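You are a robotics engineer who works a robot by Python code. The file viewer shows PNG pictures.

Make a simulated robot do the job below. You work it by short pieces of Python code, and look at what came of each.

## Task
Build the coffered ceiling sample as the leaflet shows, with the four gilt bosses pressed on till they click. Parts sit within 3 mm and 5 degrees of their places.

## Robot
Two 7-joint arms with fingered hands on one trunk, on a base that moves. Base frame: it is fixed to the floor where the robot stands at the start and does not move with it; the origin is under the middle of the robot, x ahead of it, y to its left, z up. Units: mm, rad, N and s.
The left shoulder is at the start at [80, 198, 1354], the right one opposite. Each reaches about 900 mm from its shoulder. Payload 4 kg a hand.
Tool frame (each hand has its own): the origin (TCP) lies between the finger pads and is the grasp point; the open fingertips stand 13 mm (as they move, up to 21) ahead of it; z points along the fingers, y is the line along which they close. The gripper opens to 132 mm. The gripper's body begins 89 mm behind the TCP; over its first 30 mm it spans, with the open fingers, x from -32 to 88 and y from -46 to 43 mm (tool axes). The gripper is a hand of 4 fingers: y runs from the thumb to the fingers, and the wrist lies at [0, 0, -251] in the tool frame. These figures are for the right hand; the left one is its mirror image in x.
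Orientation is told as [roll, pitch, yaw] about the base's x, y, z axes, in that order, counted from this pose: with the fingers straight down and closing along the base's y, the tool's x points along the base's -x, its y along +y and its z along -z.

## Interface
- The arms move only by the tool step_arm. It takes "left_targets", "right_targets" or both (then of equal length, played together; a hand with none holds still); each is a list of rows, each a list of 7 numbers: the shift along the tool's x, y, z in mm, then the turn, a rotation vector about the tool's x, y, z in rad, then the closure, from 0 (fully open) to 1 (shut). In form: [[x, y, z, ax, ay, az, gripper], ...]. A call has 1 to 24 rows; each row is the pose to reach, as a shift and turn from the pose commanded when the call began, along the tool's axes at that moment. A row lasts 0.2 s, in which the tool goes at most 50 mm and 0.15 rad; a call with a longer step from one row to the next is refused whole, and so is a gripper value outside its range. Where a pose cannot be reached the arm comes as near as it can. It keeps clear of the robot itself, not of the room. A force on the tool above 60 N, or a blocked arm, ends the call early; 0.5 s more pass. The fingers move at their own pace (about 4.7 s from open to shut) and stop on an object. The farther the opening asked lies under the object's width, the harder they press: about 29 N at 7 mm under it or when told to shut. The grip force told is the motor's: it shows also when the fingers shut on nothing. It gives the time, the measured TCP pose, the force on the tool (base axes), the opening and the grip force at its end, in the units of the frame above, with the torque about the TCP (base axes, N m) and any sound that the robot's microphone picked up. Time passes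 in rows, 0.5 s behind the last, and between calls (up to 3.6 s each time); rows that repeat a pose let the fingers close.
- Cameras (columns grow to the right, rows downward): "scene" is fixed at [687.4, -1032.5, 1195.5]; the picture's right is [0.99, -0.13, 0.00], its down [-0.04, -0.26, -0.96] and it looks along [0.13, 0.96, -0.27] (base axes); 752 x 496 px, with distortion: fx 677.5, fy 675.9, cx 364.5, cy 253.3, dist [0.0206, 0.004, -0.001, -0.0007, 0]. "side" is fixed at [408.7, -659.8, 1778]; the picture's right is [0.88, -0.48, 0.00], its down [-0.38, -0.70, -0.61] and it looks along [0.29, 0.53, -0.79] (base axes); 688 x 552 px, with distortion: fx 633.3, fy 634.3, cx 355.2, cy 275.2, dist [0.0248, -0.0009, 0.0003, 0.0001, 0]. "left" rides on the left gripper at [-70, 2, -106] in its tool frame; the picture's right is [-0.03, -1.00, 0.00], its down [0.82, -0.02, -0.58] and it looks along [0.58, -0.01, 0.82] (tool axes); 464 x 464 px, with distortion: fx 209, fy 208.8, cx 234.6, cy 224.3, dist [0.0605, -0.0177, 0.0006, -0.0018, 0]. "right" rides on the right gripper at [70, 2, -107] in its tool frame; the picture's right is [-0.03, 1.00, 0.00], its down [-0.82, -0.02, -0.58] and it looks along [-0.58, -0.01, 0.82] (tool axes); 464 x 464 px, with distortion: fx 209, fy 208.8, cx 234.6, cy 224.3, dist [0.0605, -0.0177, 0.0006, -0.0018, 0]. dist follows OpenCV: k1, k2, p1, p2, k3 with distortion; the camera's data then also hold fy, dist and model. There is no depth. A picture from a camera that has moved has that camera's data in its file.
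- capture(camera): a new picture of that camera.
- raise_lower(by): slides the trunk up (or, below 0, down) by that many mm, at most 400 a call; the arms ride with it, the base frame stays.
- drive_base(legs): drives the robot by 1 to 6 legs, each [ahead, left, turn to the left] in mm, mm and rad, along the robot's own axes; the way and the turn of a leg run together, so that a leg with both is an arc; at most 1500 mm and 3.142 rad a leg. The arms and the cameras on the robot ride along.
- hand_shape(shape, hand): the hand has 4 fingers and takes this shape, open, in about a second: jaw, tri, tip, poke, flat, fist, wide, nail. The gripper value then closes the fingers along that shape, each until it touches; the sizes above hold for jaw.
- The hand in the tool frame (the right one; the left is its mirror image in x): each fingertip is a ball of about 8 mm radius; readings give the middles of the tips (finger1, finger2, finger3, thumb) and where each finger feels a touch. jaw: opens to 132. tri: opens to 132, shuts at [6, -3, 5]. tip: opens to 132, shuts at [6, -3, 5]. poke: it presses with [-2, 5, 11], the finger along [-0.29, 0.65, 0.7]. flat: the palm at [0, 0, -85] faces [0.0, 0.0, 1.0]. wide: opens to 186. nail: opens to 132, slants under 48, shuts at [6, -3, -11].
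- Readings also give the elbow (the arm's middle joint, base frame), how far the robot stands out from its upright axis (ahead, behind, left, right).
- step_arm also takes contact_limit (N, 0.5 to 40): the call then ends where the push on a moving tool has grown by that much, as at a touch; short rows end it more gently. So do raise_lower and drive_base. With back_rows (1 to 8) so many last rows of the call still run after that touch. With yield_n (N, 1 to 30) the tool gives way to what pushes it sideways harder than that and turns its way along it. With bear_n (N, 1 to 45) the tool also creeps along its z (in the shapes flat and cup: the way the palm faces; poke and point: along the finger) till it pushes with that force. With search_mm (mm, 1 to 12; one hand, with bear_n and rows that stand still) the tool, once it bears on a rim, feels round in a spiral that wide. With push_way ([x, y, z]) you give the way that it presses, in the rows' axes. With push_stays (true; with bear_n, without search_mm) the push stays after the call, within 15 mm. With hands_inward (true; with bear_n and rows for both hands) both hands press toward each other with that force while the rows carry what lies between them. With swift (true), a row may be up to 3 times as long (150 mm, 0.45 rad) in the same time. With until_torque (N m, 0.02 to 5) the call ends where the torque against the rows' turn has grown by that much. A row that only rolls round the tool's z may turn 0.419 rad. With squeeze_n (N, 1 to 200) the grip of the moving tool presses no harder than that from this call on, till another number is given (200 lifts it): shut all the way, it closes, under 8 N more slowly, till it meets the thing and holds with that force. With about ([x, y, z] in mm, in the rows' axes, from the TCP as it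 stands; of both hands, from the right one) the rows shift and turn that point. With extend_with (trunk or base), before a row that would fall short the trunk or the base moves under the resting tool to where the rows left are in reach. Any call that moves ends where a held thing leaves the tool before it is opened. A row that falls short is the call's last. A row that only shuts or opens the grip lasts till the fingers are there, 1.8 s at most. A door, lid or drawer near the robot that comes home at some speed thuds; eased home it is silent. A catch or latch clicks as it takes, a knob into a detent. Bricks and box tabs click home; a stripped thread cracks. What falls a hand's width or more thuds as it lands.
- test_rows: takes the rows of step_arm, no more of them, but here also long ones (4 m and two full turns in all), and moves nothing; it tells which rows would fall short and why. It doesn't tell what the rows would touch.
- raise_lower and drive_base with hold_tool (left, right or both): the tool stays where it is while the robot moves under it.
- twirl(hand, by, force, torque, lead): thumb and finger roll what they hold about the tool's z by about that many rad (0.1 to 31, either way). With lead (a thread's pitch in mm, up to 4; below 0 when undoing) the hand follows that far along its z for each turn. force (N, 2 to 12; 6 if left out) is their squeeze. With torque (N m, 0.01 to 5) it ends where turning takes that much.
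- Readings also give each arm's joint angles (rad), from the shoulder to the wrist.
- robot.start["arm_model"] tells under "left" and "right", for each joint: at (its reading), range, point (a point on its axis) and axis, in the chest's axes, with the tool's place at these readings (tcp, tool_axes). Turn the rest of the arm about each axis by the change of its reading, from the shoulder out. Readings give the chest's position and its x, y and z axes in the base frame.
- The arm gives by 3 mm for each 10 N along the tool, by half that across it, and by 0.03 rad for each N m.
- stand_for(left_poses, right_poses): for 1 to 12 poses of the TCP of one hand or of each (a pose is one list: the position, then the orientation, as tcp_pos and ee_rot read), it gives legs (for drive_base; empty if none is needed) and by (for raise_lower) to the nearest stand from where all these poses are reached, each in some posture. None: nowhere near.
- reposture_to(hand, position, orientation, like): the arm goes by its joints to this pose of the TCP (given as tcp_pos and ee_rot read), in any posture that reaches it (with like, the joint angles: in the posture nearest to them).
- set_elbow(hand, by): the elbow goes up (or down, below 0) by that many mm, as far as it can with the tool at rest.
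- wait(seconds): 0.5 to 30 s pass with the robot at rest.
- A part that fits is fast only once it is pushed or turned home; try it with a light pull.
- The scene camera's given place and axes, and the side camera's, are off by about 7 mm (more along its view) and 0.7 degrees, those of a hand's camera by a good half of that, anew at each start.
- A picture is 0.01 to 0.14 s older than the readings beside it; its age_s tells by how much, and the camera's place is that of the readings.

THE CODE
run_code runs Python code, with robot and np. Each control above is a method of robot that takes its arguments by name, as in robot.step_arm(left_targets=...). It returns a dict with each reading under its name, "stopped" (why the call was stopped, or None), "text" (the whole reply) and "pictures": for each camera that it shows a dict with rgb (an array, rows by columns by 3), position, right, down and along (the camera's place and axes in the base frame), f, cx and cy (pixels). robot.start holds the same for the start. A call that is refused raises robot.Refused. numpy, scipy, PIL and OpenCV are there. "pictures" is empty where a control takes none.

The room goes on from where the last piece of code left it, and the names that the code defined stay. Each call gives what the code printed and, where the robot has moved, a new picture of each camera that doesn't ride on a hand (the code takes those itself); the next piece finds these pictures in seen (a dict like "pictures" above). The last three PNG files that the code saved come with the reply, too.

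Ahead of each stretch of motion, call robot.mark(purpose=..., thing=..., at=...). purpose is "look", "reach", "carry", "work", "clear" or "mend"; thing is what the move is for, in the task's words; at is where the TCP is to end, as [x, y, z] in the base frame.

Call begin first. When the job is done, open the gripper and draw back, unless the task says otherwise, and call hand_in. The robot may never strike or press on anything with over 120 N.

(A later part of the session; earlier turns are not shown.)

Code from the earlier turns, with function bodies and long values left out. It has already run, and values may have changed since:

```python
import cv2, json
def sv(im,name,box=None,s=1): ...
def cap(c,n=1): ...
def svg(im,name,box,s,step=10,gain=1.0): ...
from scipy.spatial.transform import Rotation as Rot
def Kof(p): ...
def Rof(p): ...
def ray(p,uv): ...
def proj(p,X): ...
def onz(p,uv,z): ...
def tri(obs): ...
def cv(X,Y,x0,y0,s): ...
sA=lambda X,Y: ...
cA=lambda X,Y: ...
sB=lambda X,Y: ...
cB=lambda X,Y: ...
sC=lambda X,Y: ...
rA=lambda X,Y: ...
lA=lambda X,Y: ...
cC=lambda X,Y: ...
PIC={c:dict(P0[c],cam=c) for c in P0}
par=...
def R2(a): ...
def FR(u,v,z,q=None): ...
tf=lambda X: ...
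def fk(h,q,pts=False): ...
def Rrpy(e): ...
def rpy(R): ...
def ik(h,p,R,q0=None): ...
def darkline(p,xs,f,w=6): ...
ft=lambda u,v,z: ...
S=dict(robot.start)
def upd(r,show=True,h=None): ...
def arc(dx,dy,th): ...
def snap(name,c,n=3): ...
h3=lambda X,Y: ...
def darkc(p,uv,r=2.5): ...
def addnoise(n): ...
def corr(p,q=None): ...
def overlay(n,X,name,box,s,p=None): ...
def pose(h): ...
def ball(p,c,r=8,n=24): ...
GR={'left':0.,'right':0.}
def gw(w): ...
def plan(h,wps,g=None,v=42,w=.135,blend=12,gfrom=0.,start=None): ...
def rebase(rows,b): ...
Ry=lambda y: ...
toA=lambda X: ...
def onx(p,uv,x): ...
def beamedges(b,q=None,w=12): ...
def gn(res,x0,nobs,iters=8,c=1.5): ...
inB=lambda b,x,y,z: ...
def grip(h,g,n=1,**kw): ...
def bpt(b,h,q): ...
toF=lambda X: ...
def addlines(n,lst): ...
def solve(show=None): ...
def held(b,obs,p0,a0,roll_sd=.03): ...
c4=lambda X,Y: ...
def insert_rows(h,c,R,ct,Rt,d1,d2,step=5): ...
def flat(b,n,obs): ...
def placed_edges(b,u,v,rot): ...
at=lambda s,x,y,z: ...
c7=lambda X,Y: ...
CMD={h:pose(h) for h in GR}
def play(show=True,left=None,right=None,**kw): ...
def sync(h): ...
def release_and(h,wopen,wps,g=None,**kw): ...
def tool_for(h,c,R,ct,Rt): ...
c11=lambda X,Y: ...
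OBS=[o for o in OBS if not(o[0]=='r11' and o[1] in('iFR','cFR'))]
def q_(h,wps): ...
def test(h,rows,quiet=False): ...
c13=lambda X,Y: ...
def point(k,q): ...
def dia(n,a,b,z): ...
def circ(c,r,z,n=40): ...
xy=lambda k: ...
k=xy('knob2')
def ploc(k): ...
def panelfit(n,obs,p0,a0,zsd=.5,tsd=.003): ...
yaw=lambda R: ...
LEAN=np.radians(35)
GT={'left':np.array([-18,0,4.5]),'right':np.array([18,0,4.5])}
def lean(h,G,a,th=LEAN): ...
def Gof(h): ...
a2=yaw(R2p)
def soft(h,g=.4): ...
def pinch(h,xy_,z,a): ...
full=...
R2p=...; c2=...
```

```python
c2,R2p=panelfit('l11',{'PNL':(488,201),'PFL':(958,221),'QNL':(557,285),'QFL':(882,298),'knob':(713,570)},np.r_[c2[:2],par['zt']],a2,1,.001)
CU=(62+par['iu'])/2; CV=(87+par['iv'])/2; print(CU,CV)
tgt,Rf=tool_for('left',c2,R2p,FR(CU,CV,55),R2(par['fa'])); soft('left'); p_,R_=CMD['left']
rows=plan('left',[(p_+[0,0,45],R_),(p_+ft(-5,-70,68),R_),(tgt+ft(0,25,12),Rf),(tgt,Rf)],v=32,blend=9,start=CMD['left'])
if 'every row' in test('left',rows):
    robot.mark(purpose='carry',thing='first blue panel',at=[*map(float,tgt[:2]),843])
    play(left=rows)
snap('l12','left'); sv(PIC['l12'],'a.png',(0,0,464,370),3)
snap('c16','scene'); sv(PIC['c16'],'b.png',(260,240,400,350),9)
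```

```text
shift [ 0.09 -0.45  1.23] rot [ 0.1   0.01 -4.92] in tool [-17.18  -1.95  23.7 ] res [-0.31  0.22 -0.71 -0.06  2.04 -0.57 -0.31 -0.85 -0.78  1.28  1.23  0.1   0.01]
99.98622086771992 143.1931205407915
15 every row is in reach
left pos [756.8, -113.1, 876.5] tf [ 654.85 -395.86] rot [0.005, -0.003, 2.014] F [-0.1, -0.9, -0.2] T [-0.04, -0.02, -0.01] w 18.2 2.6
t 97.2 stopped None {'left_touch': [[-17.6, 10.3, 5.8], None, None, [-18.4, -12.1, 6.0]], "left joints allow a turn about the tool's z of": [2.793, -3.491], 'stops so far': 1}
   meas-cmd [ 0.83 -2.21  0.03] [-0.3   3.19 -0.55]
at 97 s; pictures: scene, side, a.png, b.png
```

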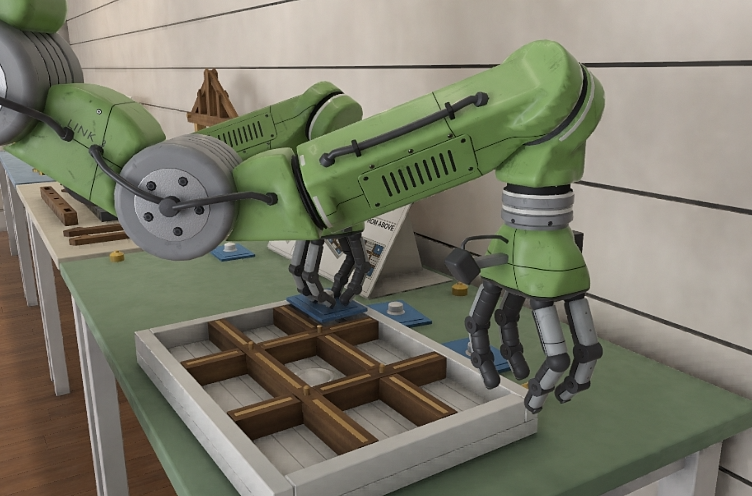

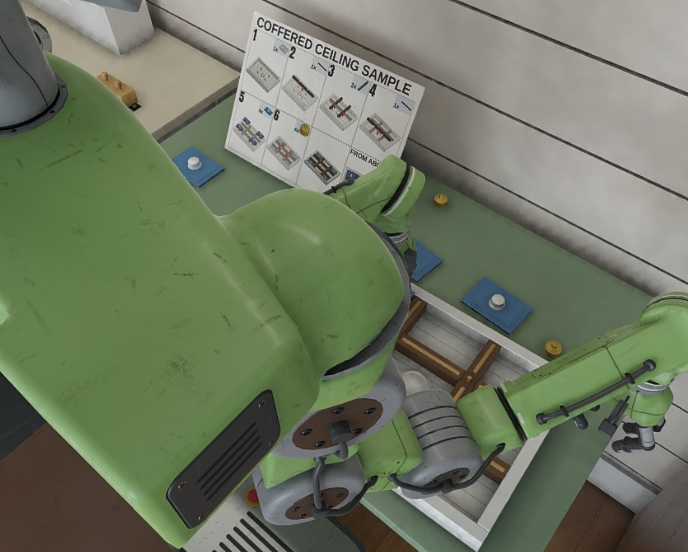

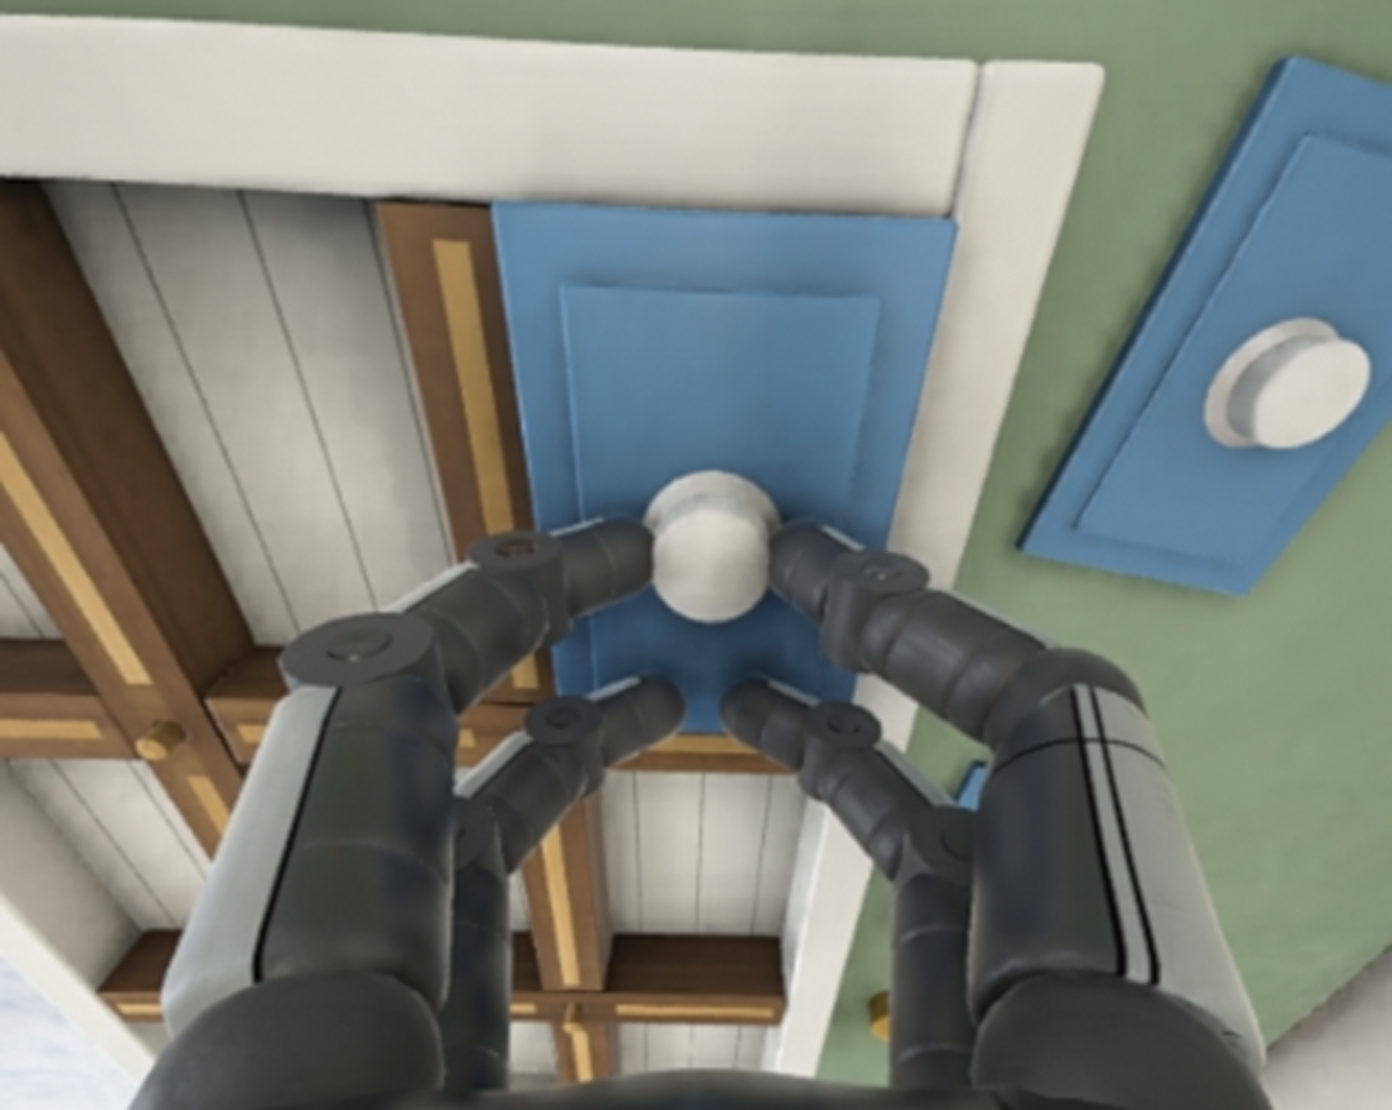

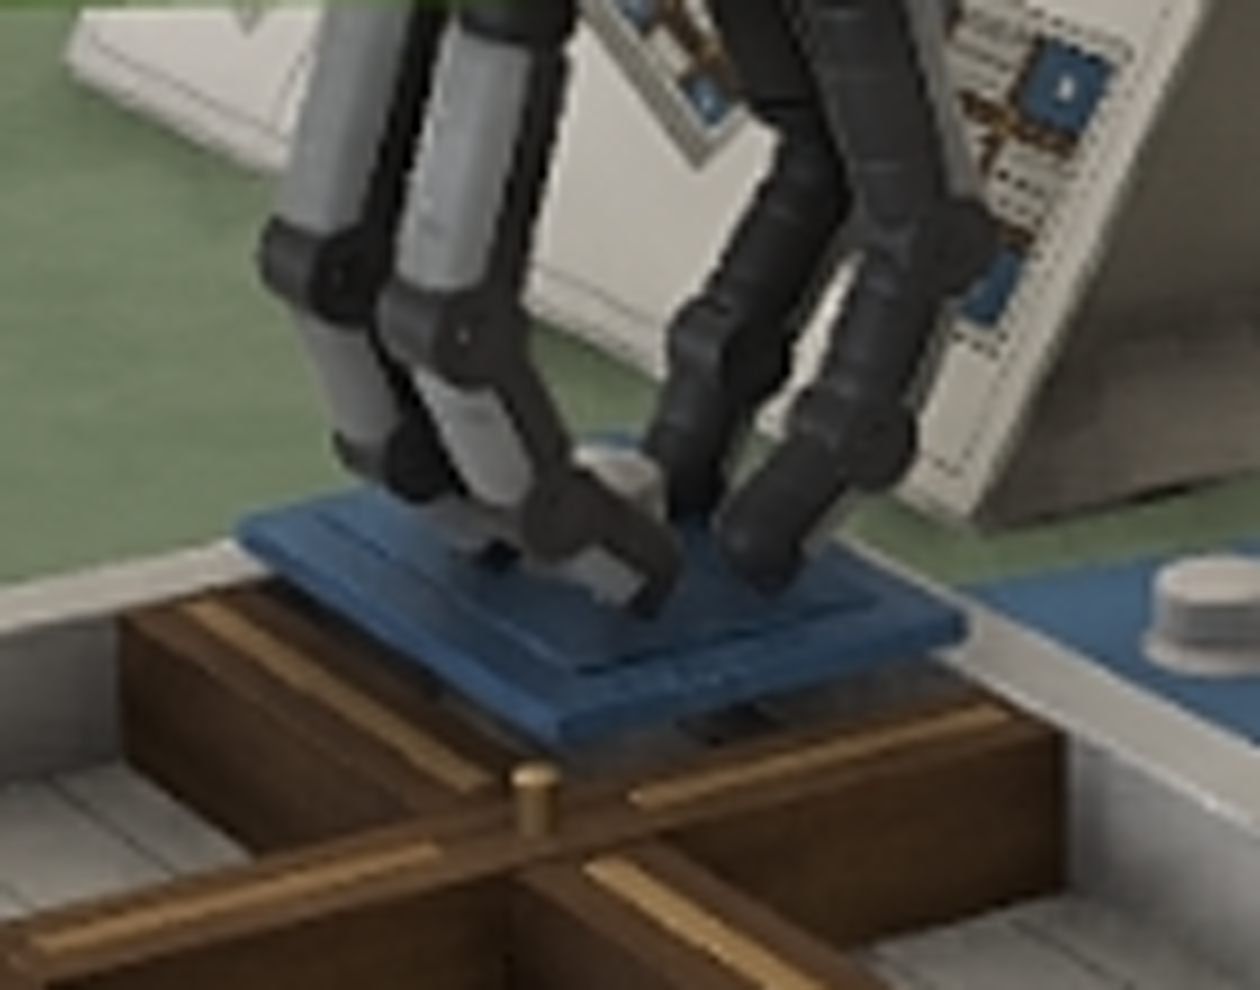

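```python
_point6=point
PLC={'A':('A',1,0,0),'B':('B',-1,0,0),'SL':('S1',0,1,-np.pi/2),'SR':('S1',0,-1,-np.pi/2)}
def point(k,q):
    if k.startswith('pl:'):
        _,b,h=k.split(':'); t,su,sv_,rot=PLC[b]; d=R2(rot)@bpt(t,h,q)
        return FR(su*q['pu']+d[0],sv_*q['pv']+d[1],q['hf']+28.2,q)
    return _point6(k,q)
addnoise('l12')
for k,uv in {'cFL':(1107,66),'pl:A:e1':(452,240),'pl:A:o1':(524,688),'pl:B:o1':(138,684),'pegNL_top':(152,747),'pegFR_top':(572,1029),'pl:SR:o1':(616,1012),'pl:SR:e1':(773,1015),'pl:A:i2':(569,985),'pl:SL:o2':(95,730),'Q3NL':(1308,136),'Q3NR':(1080,530),'P3NL':(1296,56),'P3NR':(1025,554),'P3FR':(1248,597),'knob3':(1310,393)}.items(): OBS.append(('l12',k,h3(*uv)))
addlines('l12',[(i,v) for i in (-1,0) for v in(185,150)]+[(3,0),(4,0),(5,0)])
solve(('zt','f','p','q','i','o','left','n_l12','Lh'))
def panel_err(n,obs,su,sv_,z):
    c,R=panelfit(n,obs,FR(su*CU,sv_*CV,z),par['fa'],3,.01); print('in frame',toF(c)); return c,R
cp,Rp=panel_err('l12',{'PNL':(490,202),'PFL':(957,222),'QNL':(558,285),'QFL':(881,298),'knob':(712,569)},1,1,54.5)
p=corr(PIC['l12'])
print('wall edge',[toF(onz(p,h3(*uv),par['zt']+par['hw']-.5))[:2] for uv in[(20,178),(380,199),(480,203),(800,209)]],'panel far edge',toF(onz(p,h3(700,733),cp[2]+par['pt'])))
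def pan_edges(c,R):
    o=[]
    for t in np.linspace(-1,1,24): o+=[[par['pa'],t*par['pb'],par['pt']],[-par['pa'],t*par['pb'],par['pt']],[t*par['pa'],par['pb'],par['pt']],[t*par['pa'],-par['pb'],par['pt']]]
    return list(c+np.array(o)@R.T)
overlay('c16',pan_edges(cp,Rp),'b.png',(270,280,385,345),10)
```

```text
lines [(-1, 150, 0.3), (0, 185, 0.1), (0, 150, 0.0), (3, 0, -0.8), (4, 0, -1.0), (5, 0, -1.3)]
zt=797.8±0.5, fx=720.5±0.2, fy=-266.7±0.2, fa=0.438±0.0006, pu=49.94±0.06, pv=74.99±0.08, ou=157.8±0.2, ov=218.5±0.2, iu=138.0±0.2, iv=199.5±0.2, left0=-0.4493±0.3, left1=-0.7226±0.3, left2=-3.688±0.3, left3=-0.002836±0.001, left4=0.0005612±0.001, left5=-0.00045±0.0009, n_l12=-0.4468±0.3, Lh=193.0±0.2, pa=37.09±0.08, pb=54.65±0.07, pt=6.504±0.5, qa=26.92±0.09, qb=44.28±0.08, qt=8.017±0.5, n_l120=0.1412±0.3, n_l121=-0.4008±0.2, n_l122=-0.6479±0.2, n_l123=-0.0003554±0.001, n_l124=0.001312±0.001, n_l125=-0.003335±0.0009
rms 0.36493648282256946 [('l1', 'knob3', array([0.31, 1.12])), ('l1', 'cFL', array([0.57, 0.9 ])), ('l1', 'iNL', array([-0.42, -0.93])), ('l1', 'B_e2', array([-1.26,  1.  ])), ('l1', 'P3NL', array([-0.82, -0.98])), ('l1', 'P3NR', array([ 0.23, -1.53])), ('l12', 'pl:A:e1', array([-1.34, -0.26])), ('l12', 'pegNL_top', array([-1.31,  1.14])), ('l12', 'Q3NR', array([-1.17, -0.29])), ('l12', 'knob3', array([1.13, 1.51])), ('l6', 'iNR', array([-0.98, -1.36])), ('r1', 'pegFR_top', array([-0.95, -0.11])), ('r1', 'cFL', array([-0.94,  0.53])), ('r1', 'P4FL', array([-0.9, -0.7])), ('r2', 'P4NL', array([-0.9, -1.3])), ('r3', 'knob4', array([-0.66,  0.92])), ('r4', 'pegNR_top', array([-1.16,  0.17])), ('r4', 'iFL', array([0.07, 1.56])), ('r4', 'P4NR', array([-2.19, -0.14])), ('r7', 'pegFL_top', array([-0.52,  1.29])), ('r9', 'P4FR', array([1.56, 0.52]))]
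shift [-1.6   0.03 -0.08] rot [ 2.7  -1.02  1.28] in tool [-20.12  -0.73  24.32] res [-0.52 -0.33 -0.73 -0.54  1.77  0.01 -0.   -0.02 -0.53  1.09 -0.03  0.27 -0.1 ]
in frame [ 98.55 143.9   54.42]
wall edge [array([-20.97, 197.85]), array([ 38.84, 198.  ]), array([ 56.  , 198.34]), array([112.02, 199.75])] panel far edge [97.72 89.38 60.92]
at 97 s; pictures: b.png
```

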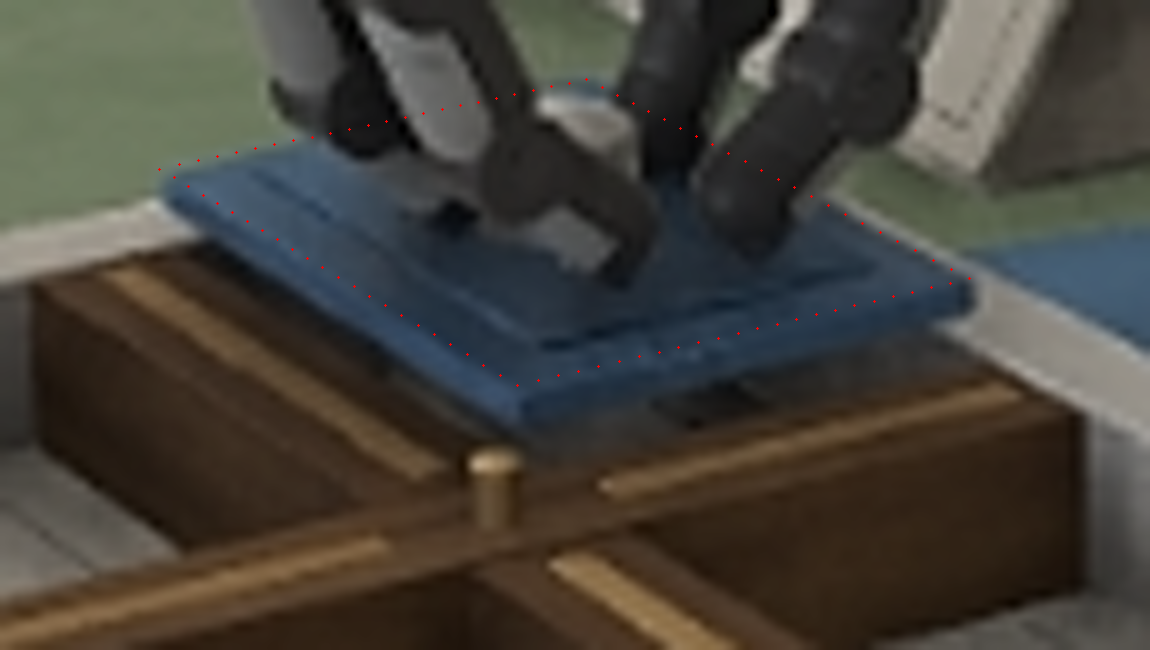

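```python
CU,CV=100.,142.5
def match(n,ref,X,rad=7,srch=5):
    pn,pr=corr(PIC[n]),corr(PIC[ref]); a=proj(pn,X); ai=np.round(a).astype(int); m=rad+srch
    if not(m<=ai[0]<464-m and m<=ai[1]<350): return None
    cs=np.float32([[-rad,-rad],[rad,-rad],[rad,rad],[-rad,rad]]); 
    dst=np.float32([proj(pr,onz(pn,ai+c,X[2])) for c in cs]); Hh=cv2.getPerspectiveTransform(cs+rad,dst)
    t=cv2.warpPerspective(pr['rgb'],Hh,(2*rad+1,2*rad+1),flags=cv2.INTER_CUBIC|cv2.WARP_INVERSE_MAP)
    c=cv2.matchTemplate(np.ascontiguousarray(pn['rgb'][ai[1]-m:ai[1]+m+1,ai[0]-m:ai[0]+m+1]),t,cv2.TM_CCOEFF_NORMED)
    cu=cv2.resize(c,None,fx=10,fy=10,interpolation=cv2.INTER_CUBIC); j,i=np.unravel_index(c.argmax(),c.shape)
    if c.max()<.85 or i in(0,2*srch) or j in(0,2*srch): return None
    ys,xs=np.mgrid[-1:2,-1:2]; A=np.c_[xs.ravel()**2,ys.ravel()**2,(xs*ys).ravel(),xs.ravel(),ys.ravel(),np.ones(9)]; k=np.linalg.lstsq(A,c[j-1:j+2,i-1:i+2].ravel(),rcond=None)[0]
    d=np.clip(np.linalg.solve([[2*k[0],k[2]],[k[2],2*k[1]]],-k[3:5]),-1,1)
    return a+np.array([i-srch,j-srch])+d
def localize(n,pairs):
    PIC[n]['name']=n
    if f'n_{n}0' not in par: addnoise(n)
    ks=[f'n_{n}{i}' for i in range(6)]; X=np.array([x for x,_ in pairs]); U=np.array([u for _,u in pairs])
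    def res(x): return np.r_[((proj(corr(PIC[n],dict(par,**dict(zip(ks,x)))),X)-U)/.3).ravel(),x[:3]/.6,x[3:]/.002]
    x,f,sd=gn(res,np.zeros(6),2*len(pairs),4); par.update(zip(ks,x)); print('loc',n,len(pairs),x[:3],x[3:]*1e3,'rms',round(f[:2*len(pairs)].std()*.3,2))
def track(n,ref,names):
    PIC[n]['name']=n; pr=[]
    for k in names:
        X=point(k,par) if isinstance(k,str) else k; u=match(n,ref,X)
        if u is not None: pr.append((X,u))
    if len(pr)>=2: localize(n,pr)
    else: print('too few',len(pr))
def carry_over(n,ref,c,R):
    a,b=corr(PIC[ref]),corr(PIC[n]); dR=Rof(b)@Rof(a).T
    c=b['position']+dR@(c-a['position']); R=dR@R; print('held now',toF(c),Rot.from_matrix(R2(-par['fa'])@R).as_rotvec()*1e3); return c,R
r=play(left=insert_rows('left',cp,Rp,FR(100.2,CV,0),R2(par['fa']),3,4)[:3],contact_limit=3)
snap('l13','left'); track('l13','l12',['cFL','pl:A:e1','pl:B:o1','pl:SR:o1','pl:A:i2','pl:SL:o2',FR(138,218,48),FR(38,197,49),'Q3NL','P3NR'])
cp,Rp=carry_over('l13','l12',cp,Rp)
sv(PIC['l13'],'a.png',(0,0,464,370),3)
```

```text
left pos [758.9, -111.4, 874.2] tf [ 657.45 -395.1 ] rot [0.008, -0.005, 2.015] F [1.2, 0.3, -1.0] T [0.0, -0.01, 0.0] w 18.2 3.0
t 98.0 stopped None {'left_touch': [[-17.5, 10.8, 6.4], None, None, [-18.8, -12.7, 6.3]], "left joints allow a turn about the tool's z of": [2.793, -3.491], 'stops so far': 1}
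   meas-cmd [ 0.86 -0.01  0.66] [3.1  6.99 1.75]
loc l13 10 [-0.1  -0.44 -0.55] [ 2.41  1.   -4.36] rms 0.17
held now [100.45 143.    51.55] [ 3.79 -0.92  0.99]
at 98 s; pictures: scene, side, a.png
```

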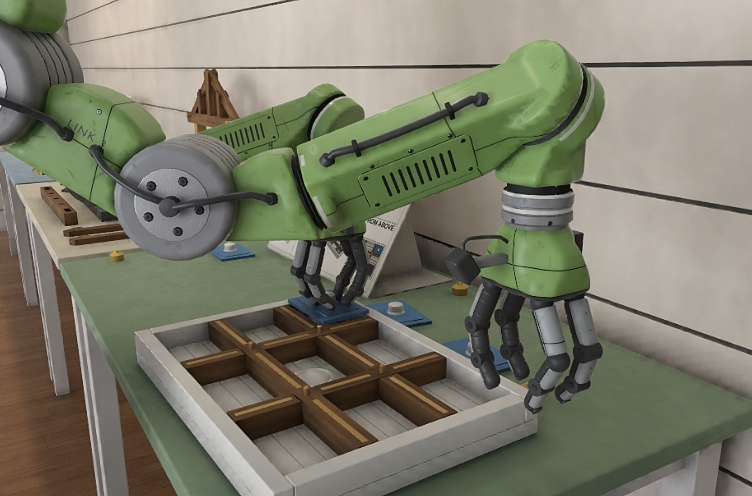

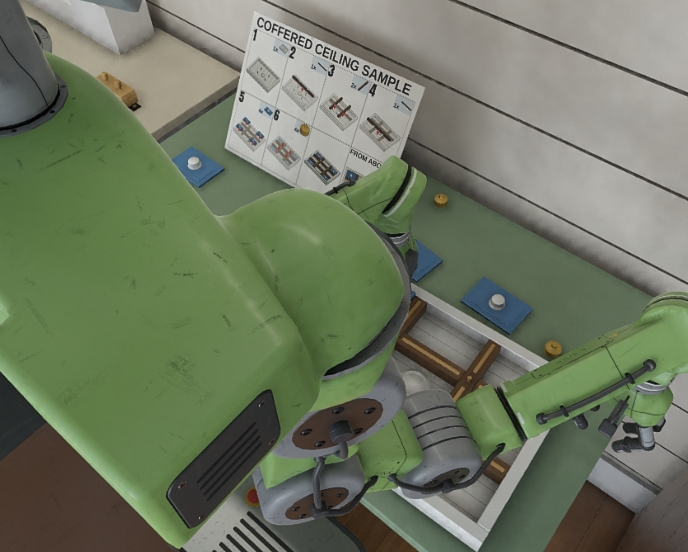

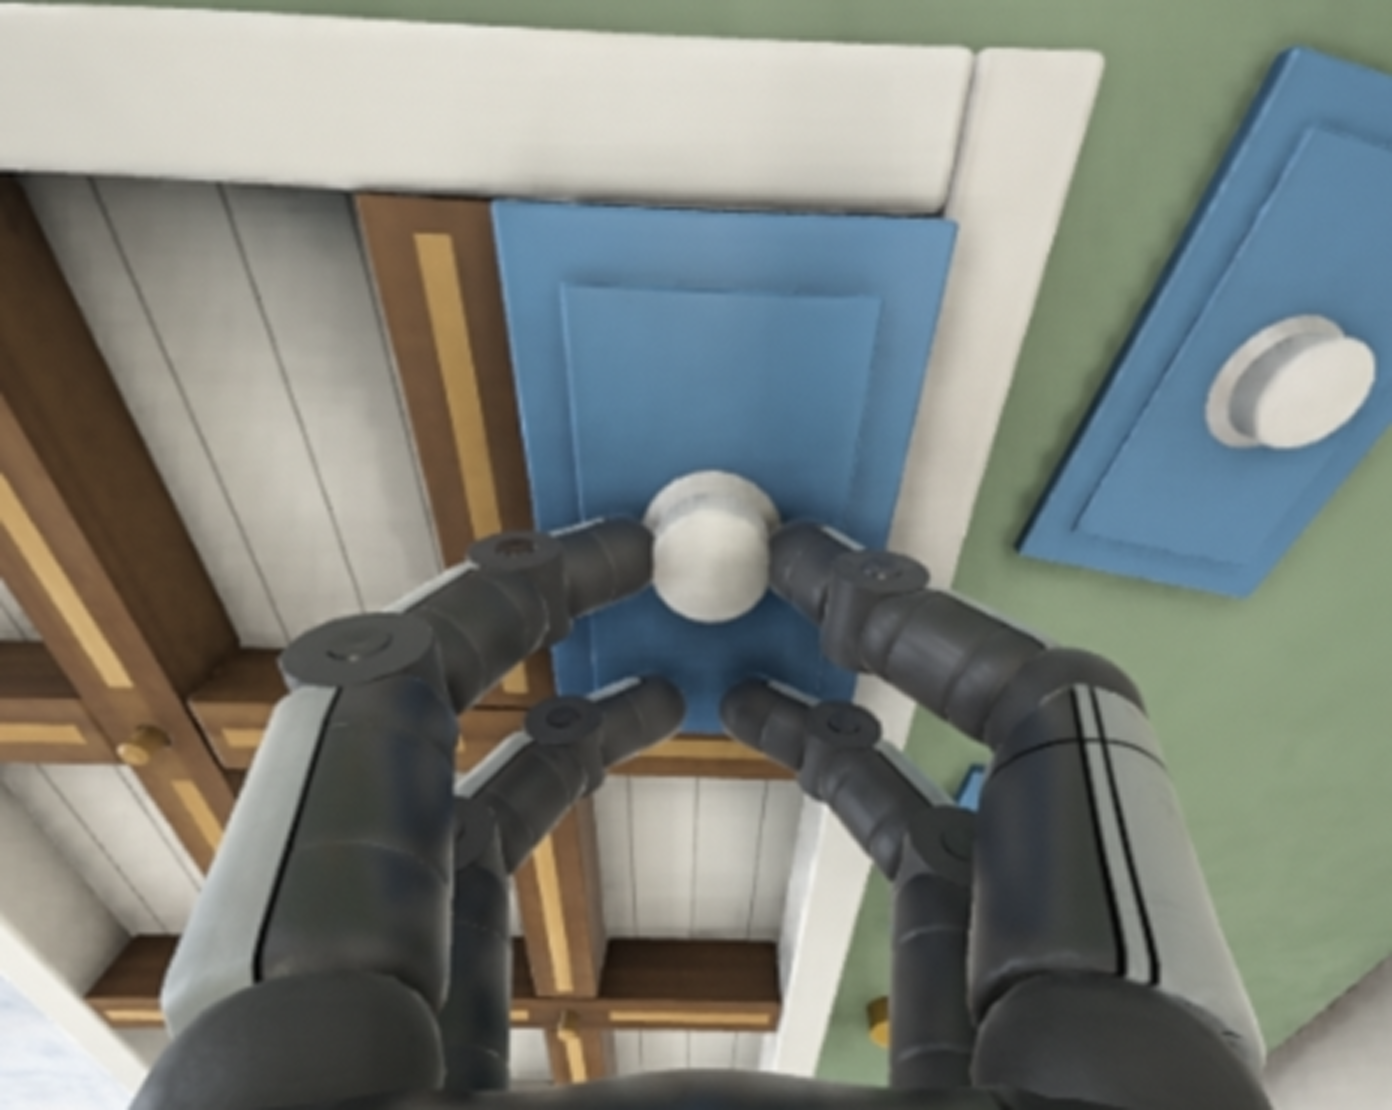

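```python
def down(h,dxy,d,step=4):
    R_=pose(h)[1]; n=max(1,int(np.ceil(d/step)))
    return [[*map(float,R_.T@np.r_[dxy[:2],-d*(i+1)/n]),0,0,0,GR[h]] for i in range(n)]
def slip(n,ref,pts):
    o=[]
    for X,Y in pts:
        x,y=int(X/3),int(Y/3); c=cv2.matchTemplate(np.ascontiguousarray(PIC[n]['rgb'][y-13:y+14,x-13:x+14]),np.ascontiguousarray(PIC[ref]['rgb'][y-7:y+8,x-7:x+8]),cv2.TM_CCOEFF_NORMED); j,i=np.unravel_index(c.argmax(),c.shape); o.append((int(i-6),int(j-6)))
    print('slip px',o); return np.abs(o).max()
r=play(left=down('left',FR(100.2,CV,0)-cp,9,2.5),contact_limit=3)
snap('l14','left',1)
if not r['stopped'] and slip('l14','l13',[(558,285),(881,298)])<=1:
    r=play(left=down('left',np.zeros(3),21.5,4),contact_limit=3); snap('l14','left')
print(toF(pose('left')[0]))
sv(PIC['l14'],'a.png',(0,0,464,370),3)
snap('c16','scene'); sv(PIC['c16'],'b.png',(260,250,400,360),9)
```

```text
left pos [756.7, -110.5, 863.7] tf [ 655.76 -393.42] rot [0.005, -0.004, 2.014] F [-0.1, -0.3, -0.8] T [-0.03, -0.01, 0.02] w 18.2 3.1
t 99.3 stopped None {'left_touch': [[-17.6, 10.9, 5.9], None, None, [-17.4, -12.7, 5.9]], "left joints allow a turn about the tool's z of": [2.793, -3.491], 'stops so far': 1}
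   meas-cmd [-1.39  1.48 -0.84] [3.48 3.85 0.74]
slip px [(0, 0), (0, 0)]
left pos [758.1, -110.4, 845.1] tf [ 657.09 -393.87] rot [0.007, -0.004, 2.014] F [0.6, 0.5, -0.2] T [-0.03, -0.01, 0.02] w 18.5 3.1
t 101.3 stopped stopped in row 6 (left hand): the force on the tool changed by as much as was asked; the commanded pose now lies on the row's line, as far along as the tool got {'left_touch': [[-17.5, 11.2, 6.3], None, None, [-18.2, -13.0, 6.1]], "left joints allow a turn about the tool's z of": [2.793, -3.316], 'stops so far': 1, 'stopped in row 6 (left hand)': "the force on the tool changed by as much as was asked; the commanded pose now lies on the row's line, as far along as the tool got"}
   meas-cmd [0. 0. 0.] [0. 0. 0.]
[100.37 125.6   47.28]
at 101 s; pictures: scene, side, a.png, b.png
```

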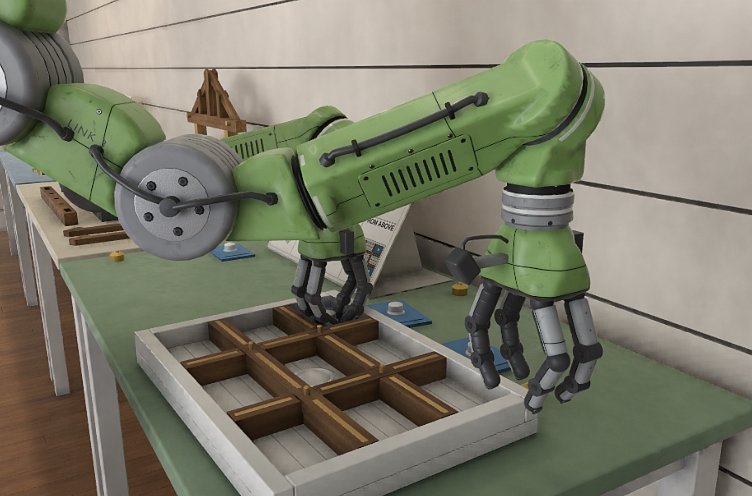

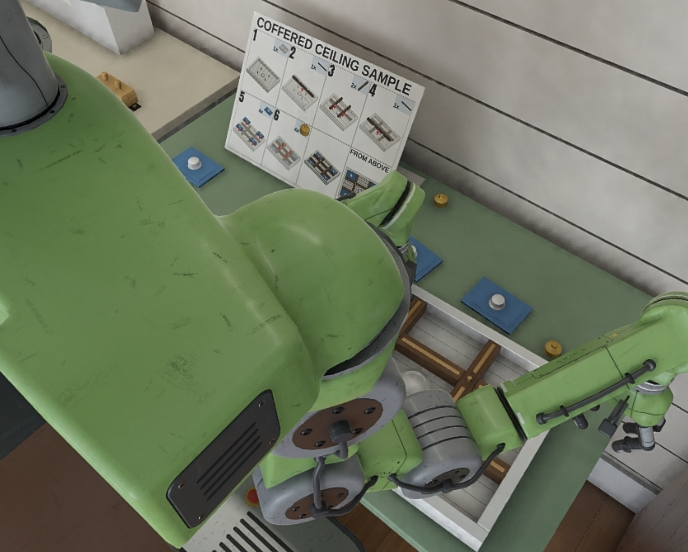

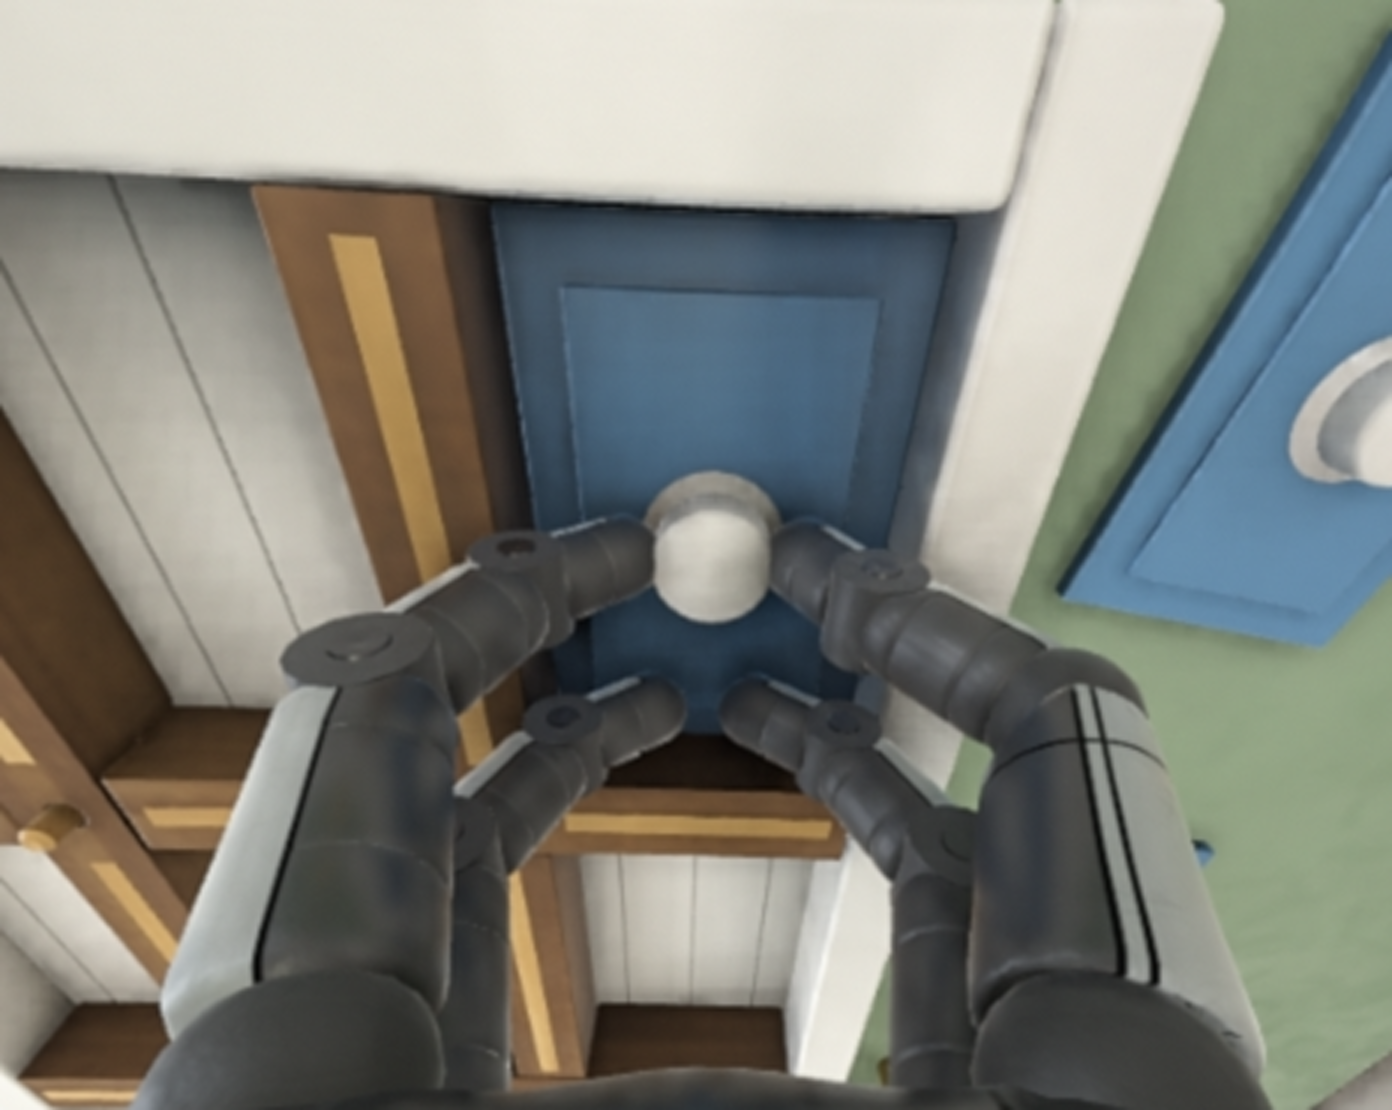

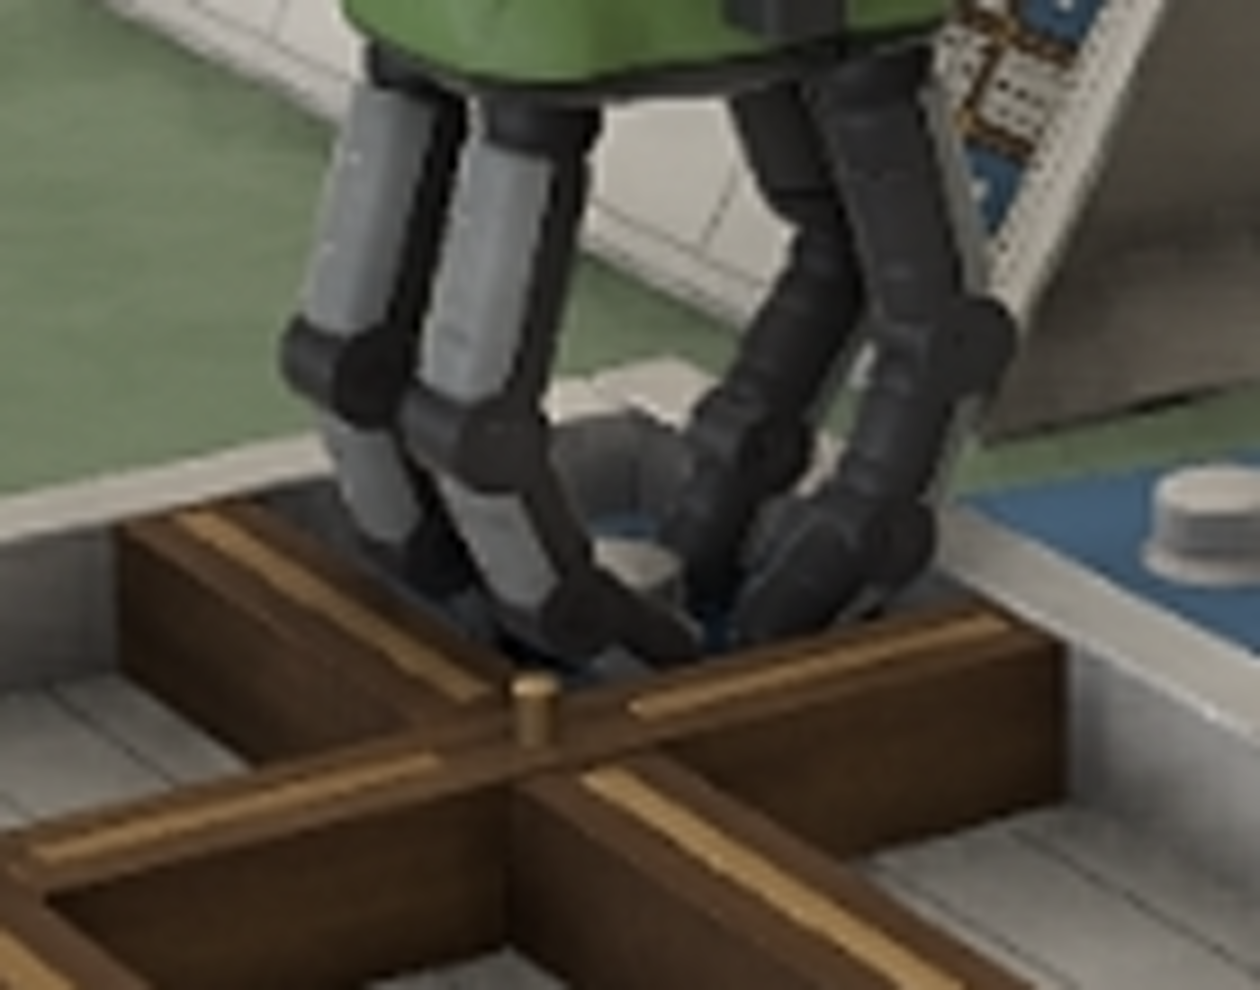

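```python
robot.mark(purpose='clear',thing='first blue panel',at=[758,-110,890])
r=play(left=[[0,0,0,0,0,0,gw(25.5)],[0,0,-1,0,0,0,gw(25.5)],[0,0,-4,0,0,0,gw(25.5)],[0,0,-10,0,0,0,gw(25.5)]]); print(S['left_fingertips'])
snap('l15','left'); sv(PIC['l15'],'c.png',(0,0,464,370),3)
if 'left_touch' not in r:
    soft('left'); sync('right')
    c1,a1,c4_,a4=xy('knob1'),par['P1a'],xy('knob4'),par['P4a']; p_,R_=CMD['left']
    L=plan('left',[(p_+[0,0,35],R_),pinch('left',c1+ft(-10,-35,0)[:2],880,a1),pinch('left',c1,840,a1)],g=gw(33),gfrom=20,v=44,blend=10,start=CMD['left'])
    Rr=plan('right',[pinch('right',c4_+ft(-15,-25,0)[:2],885,a4-.1),pinch('right',c4_,840,a4)],g=gw(33),v=36,w=.125,blend=10,start=CMD['right'])
    ok=['every row' in test('left',L+[L[-1][:2]+[L[-1][2]+20]+L[-1][3:]]),'every row' in test('right',Rr)]
    test('right',plan('right',[pinch('right',c4_,880,a4),pinch('right',xy('knob3'),870,par['P3a']),pinch('right',xy('knob3'),820,par['P3a'])]))
    test('right',plan('right',[pinch('right',c4_,880,a4),pinch('right',FR(-CU,-CV,0),890,par['fa']),pinch('right',FR(-CU,-CV,0),842,par['fa'])]))
    if all(ok):
        robot.mark(purpose='reach',thing='second and third blue panels',at=list(map(float,pinch('right',c4_,822,a4)[0])))
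        play(left=L,right=Rr)
        snap('l16','left'); sv(PIC['l16'],'a.png',(0,0,464,370),3)
        snap('r16','right'); sv(PIC['r16'],'b.png',(0,0,464,370),3)
```

```text
left pos [758.3, -112.2, 855.3] tf [ 656.58 -395.61] rot [0.004, -0.003, 2.013] F [-0.1, -0.2, -0.5] T [0.0, -0.01, -0.02] w 24.1 0.2
t 103.2 stopped None {"left joints allow a turn about the tool's z of": [2.793, -3.316], 'stops so far': 1}
   meas-cmd [ 0.12 -1.79  0.2 ] [ 0.38 -3.14 -1.01]
[[-18.1, 21.6, 5.6], [17.6, 17.8, 4.9], [18.2, -18.2, 4.2], [-18.8, -21.2, 4.4]]
17 every row is in reach
15 every row is in reach
19 right hand would fall short: row 14, 15, 16, 17, 18, 19 (row 14: the arm would meet the other arm; short by 4.0 mm and 0.0 rad; the last pose is in reach with the trunk moved by -150.0 mm; with extend_with the robot looks for a place from which the rows are in reach)
23 every row is in reach
left pos [585.3, 410.5, 838.0] tf [698.25 153.4 ] rot [-0.003, 0.002, 1.942] F [-0.1, -0.4, -0.2] T [-0.01, -0.01, -0.04] w 31.7 0.2
right pos [945.8, -173.6, 841.9] tf [ 805.97 -524.49] rot [0.0, -0.001, 1.907] F [0.5, 0.5, -0.3] T [0.01, -0.01, 0.0] w 31.3 0.2
t 107.5 stopped None {"left joints allow a turn about the tool's z of": [1.745, -4.363], "right joints allow a turn about the tool's z of": [3.491, -2.618], 'stops so far': 1}
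   meas-cmd [-0.98 -1.02 -2.  ] [-0.77 -3.52 -2.86]
   meas-cmd [2.65 1.8  1.9 ] [ 0.94  0.33 -3.27]
at 108 s; pictures: scene, side, c.png, a.png, b.png
```

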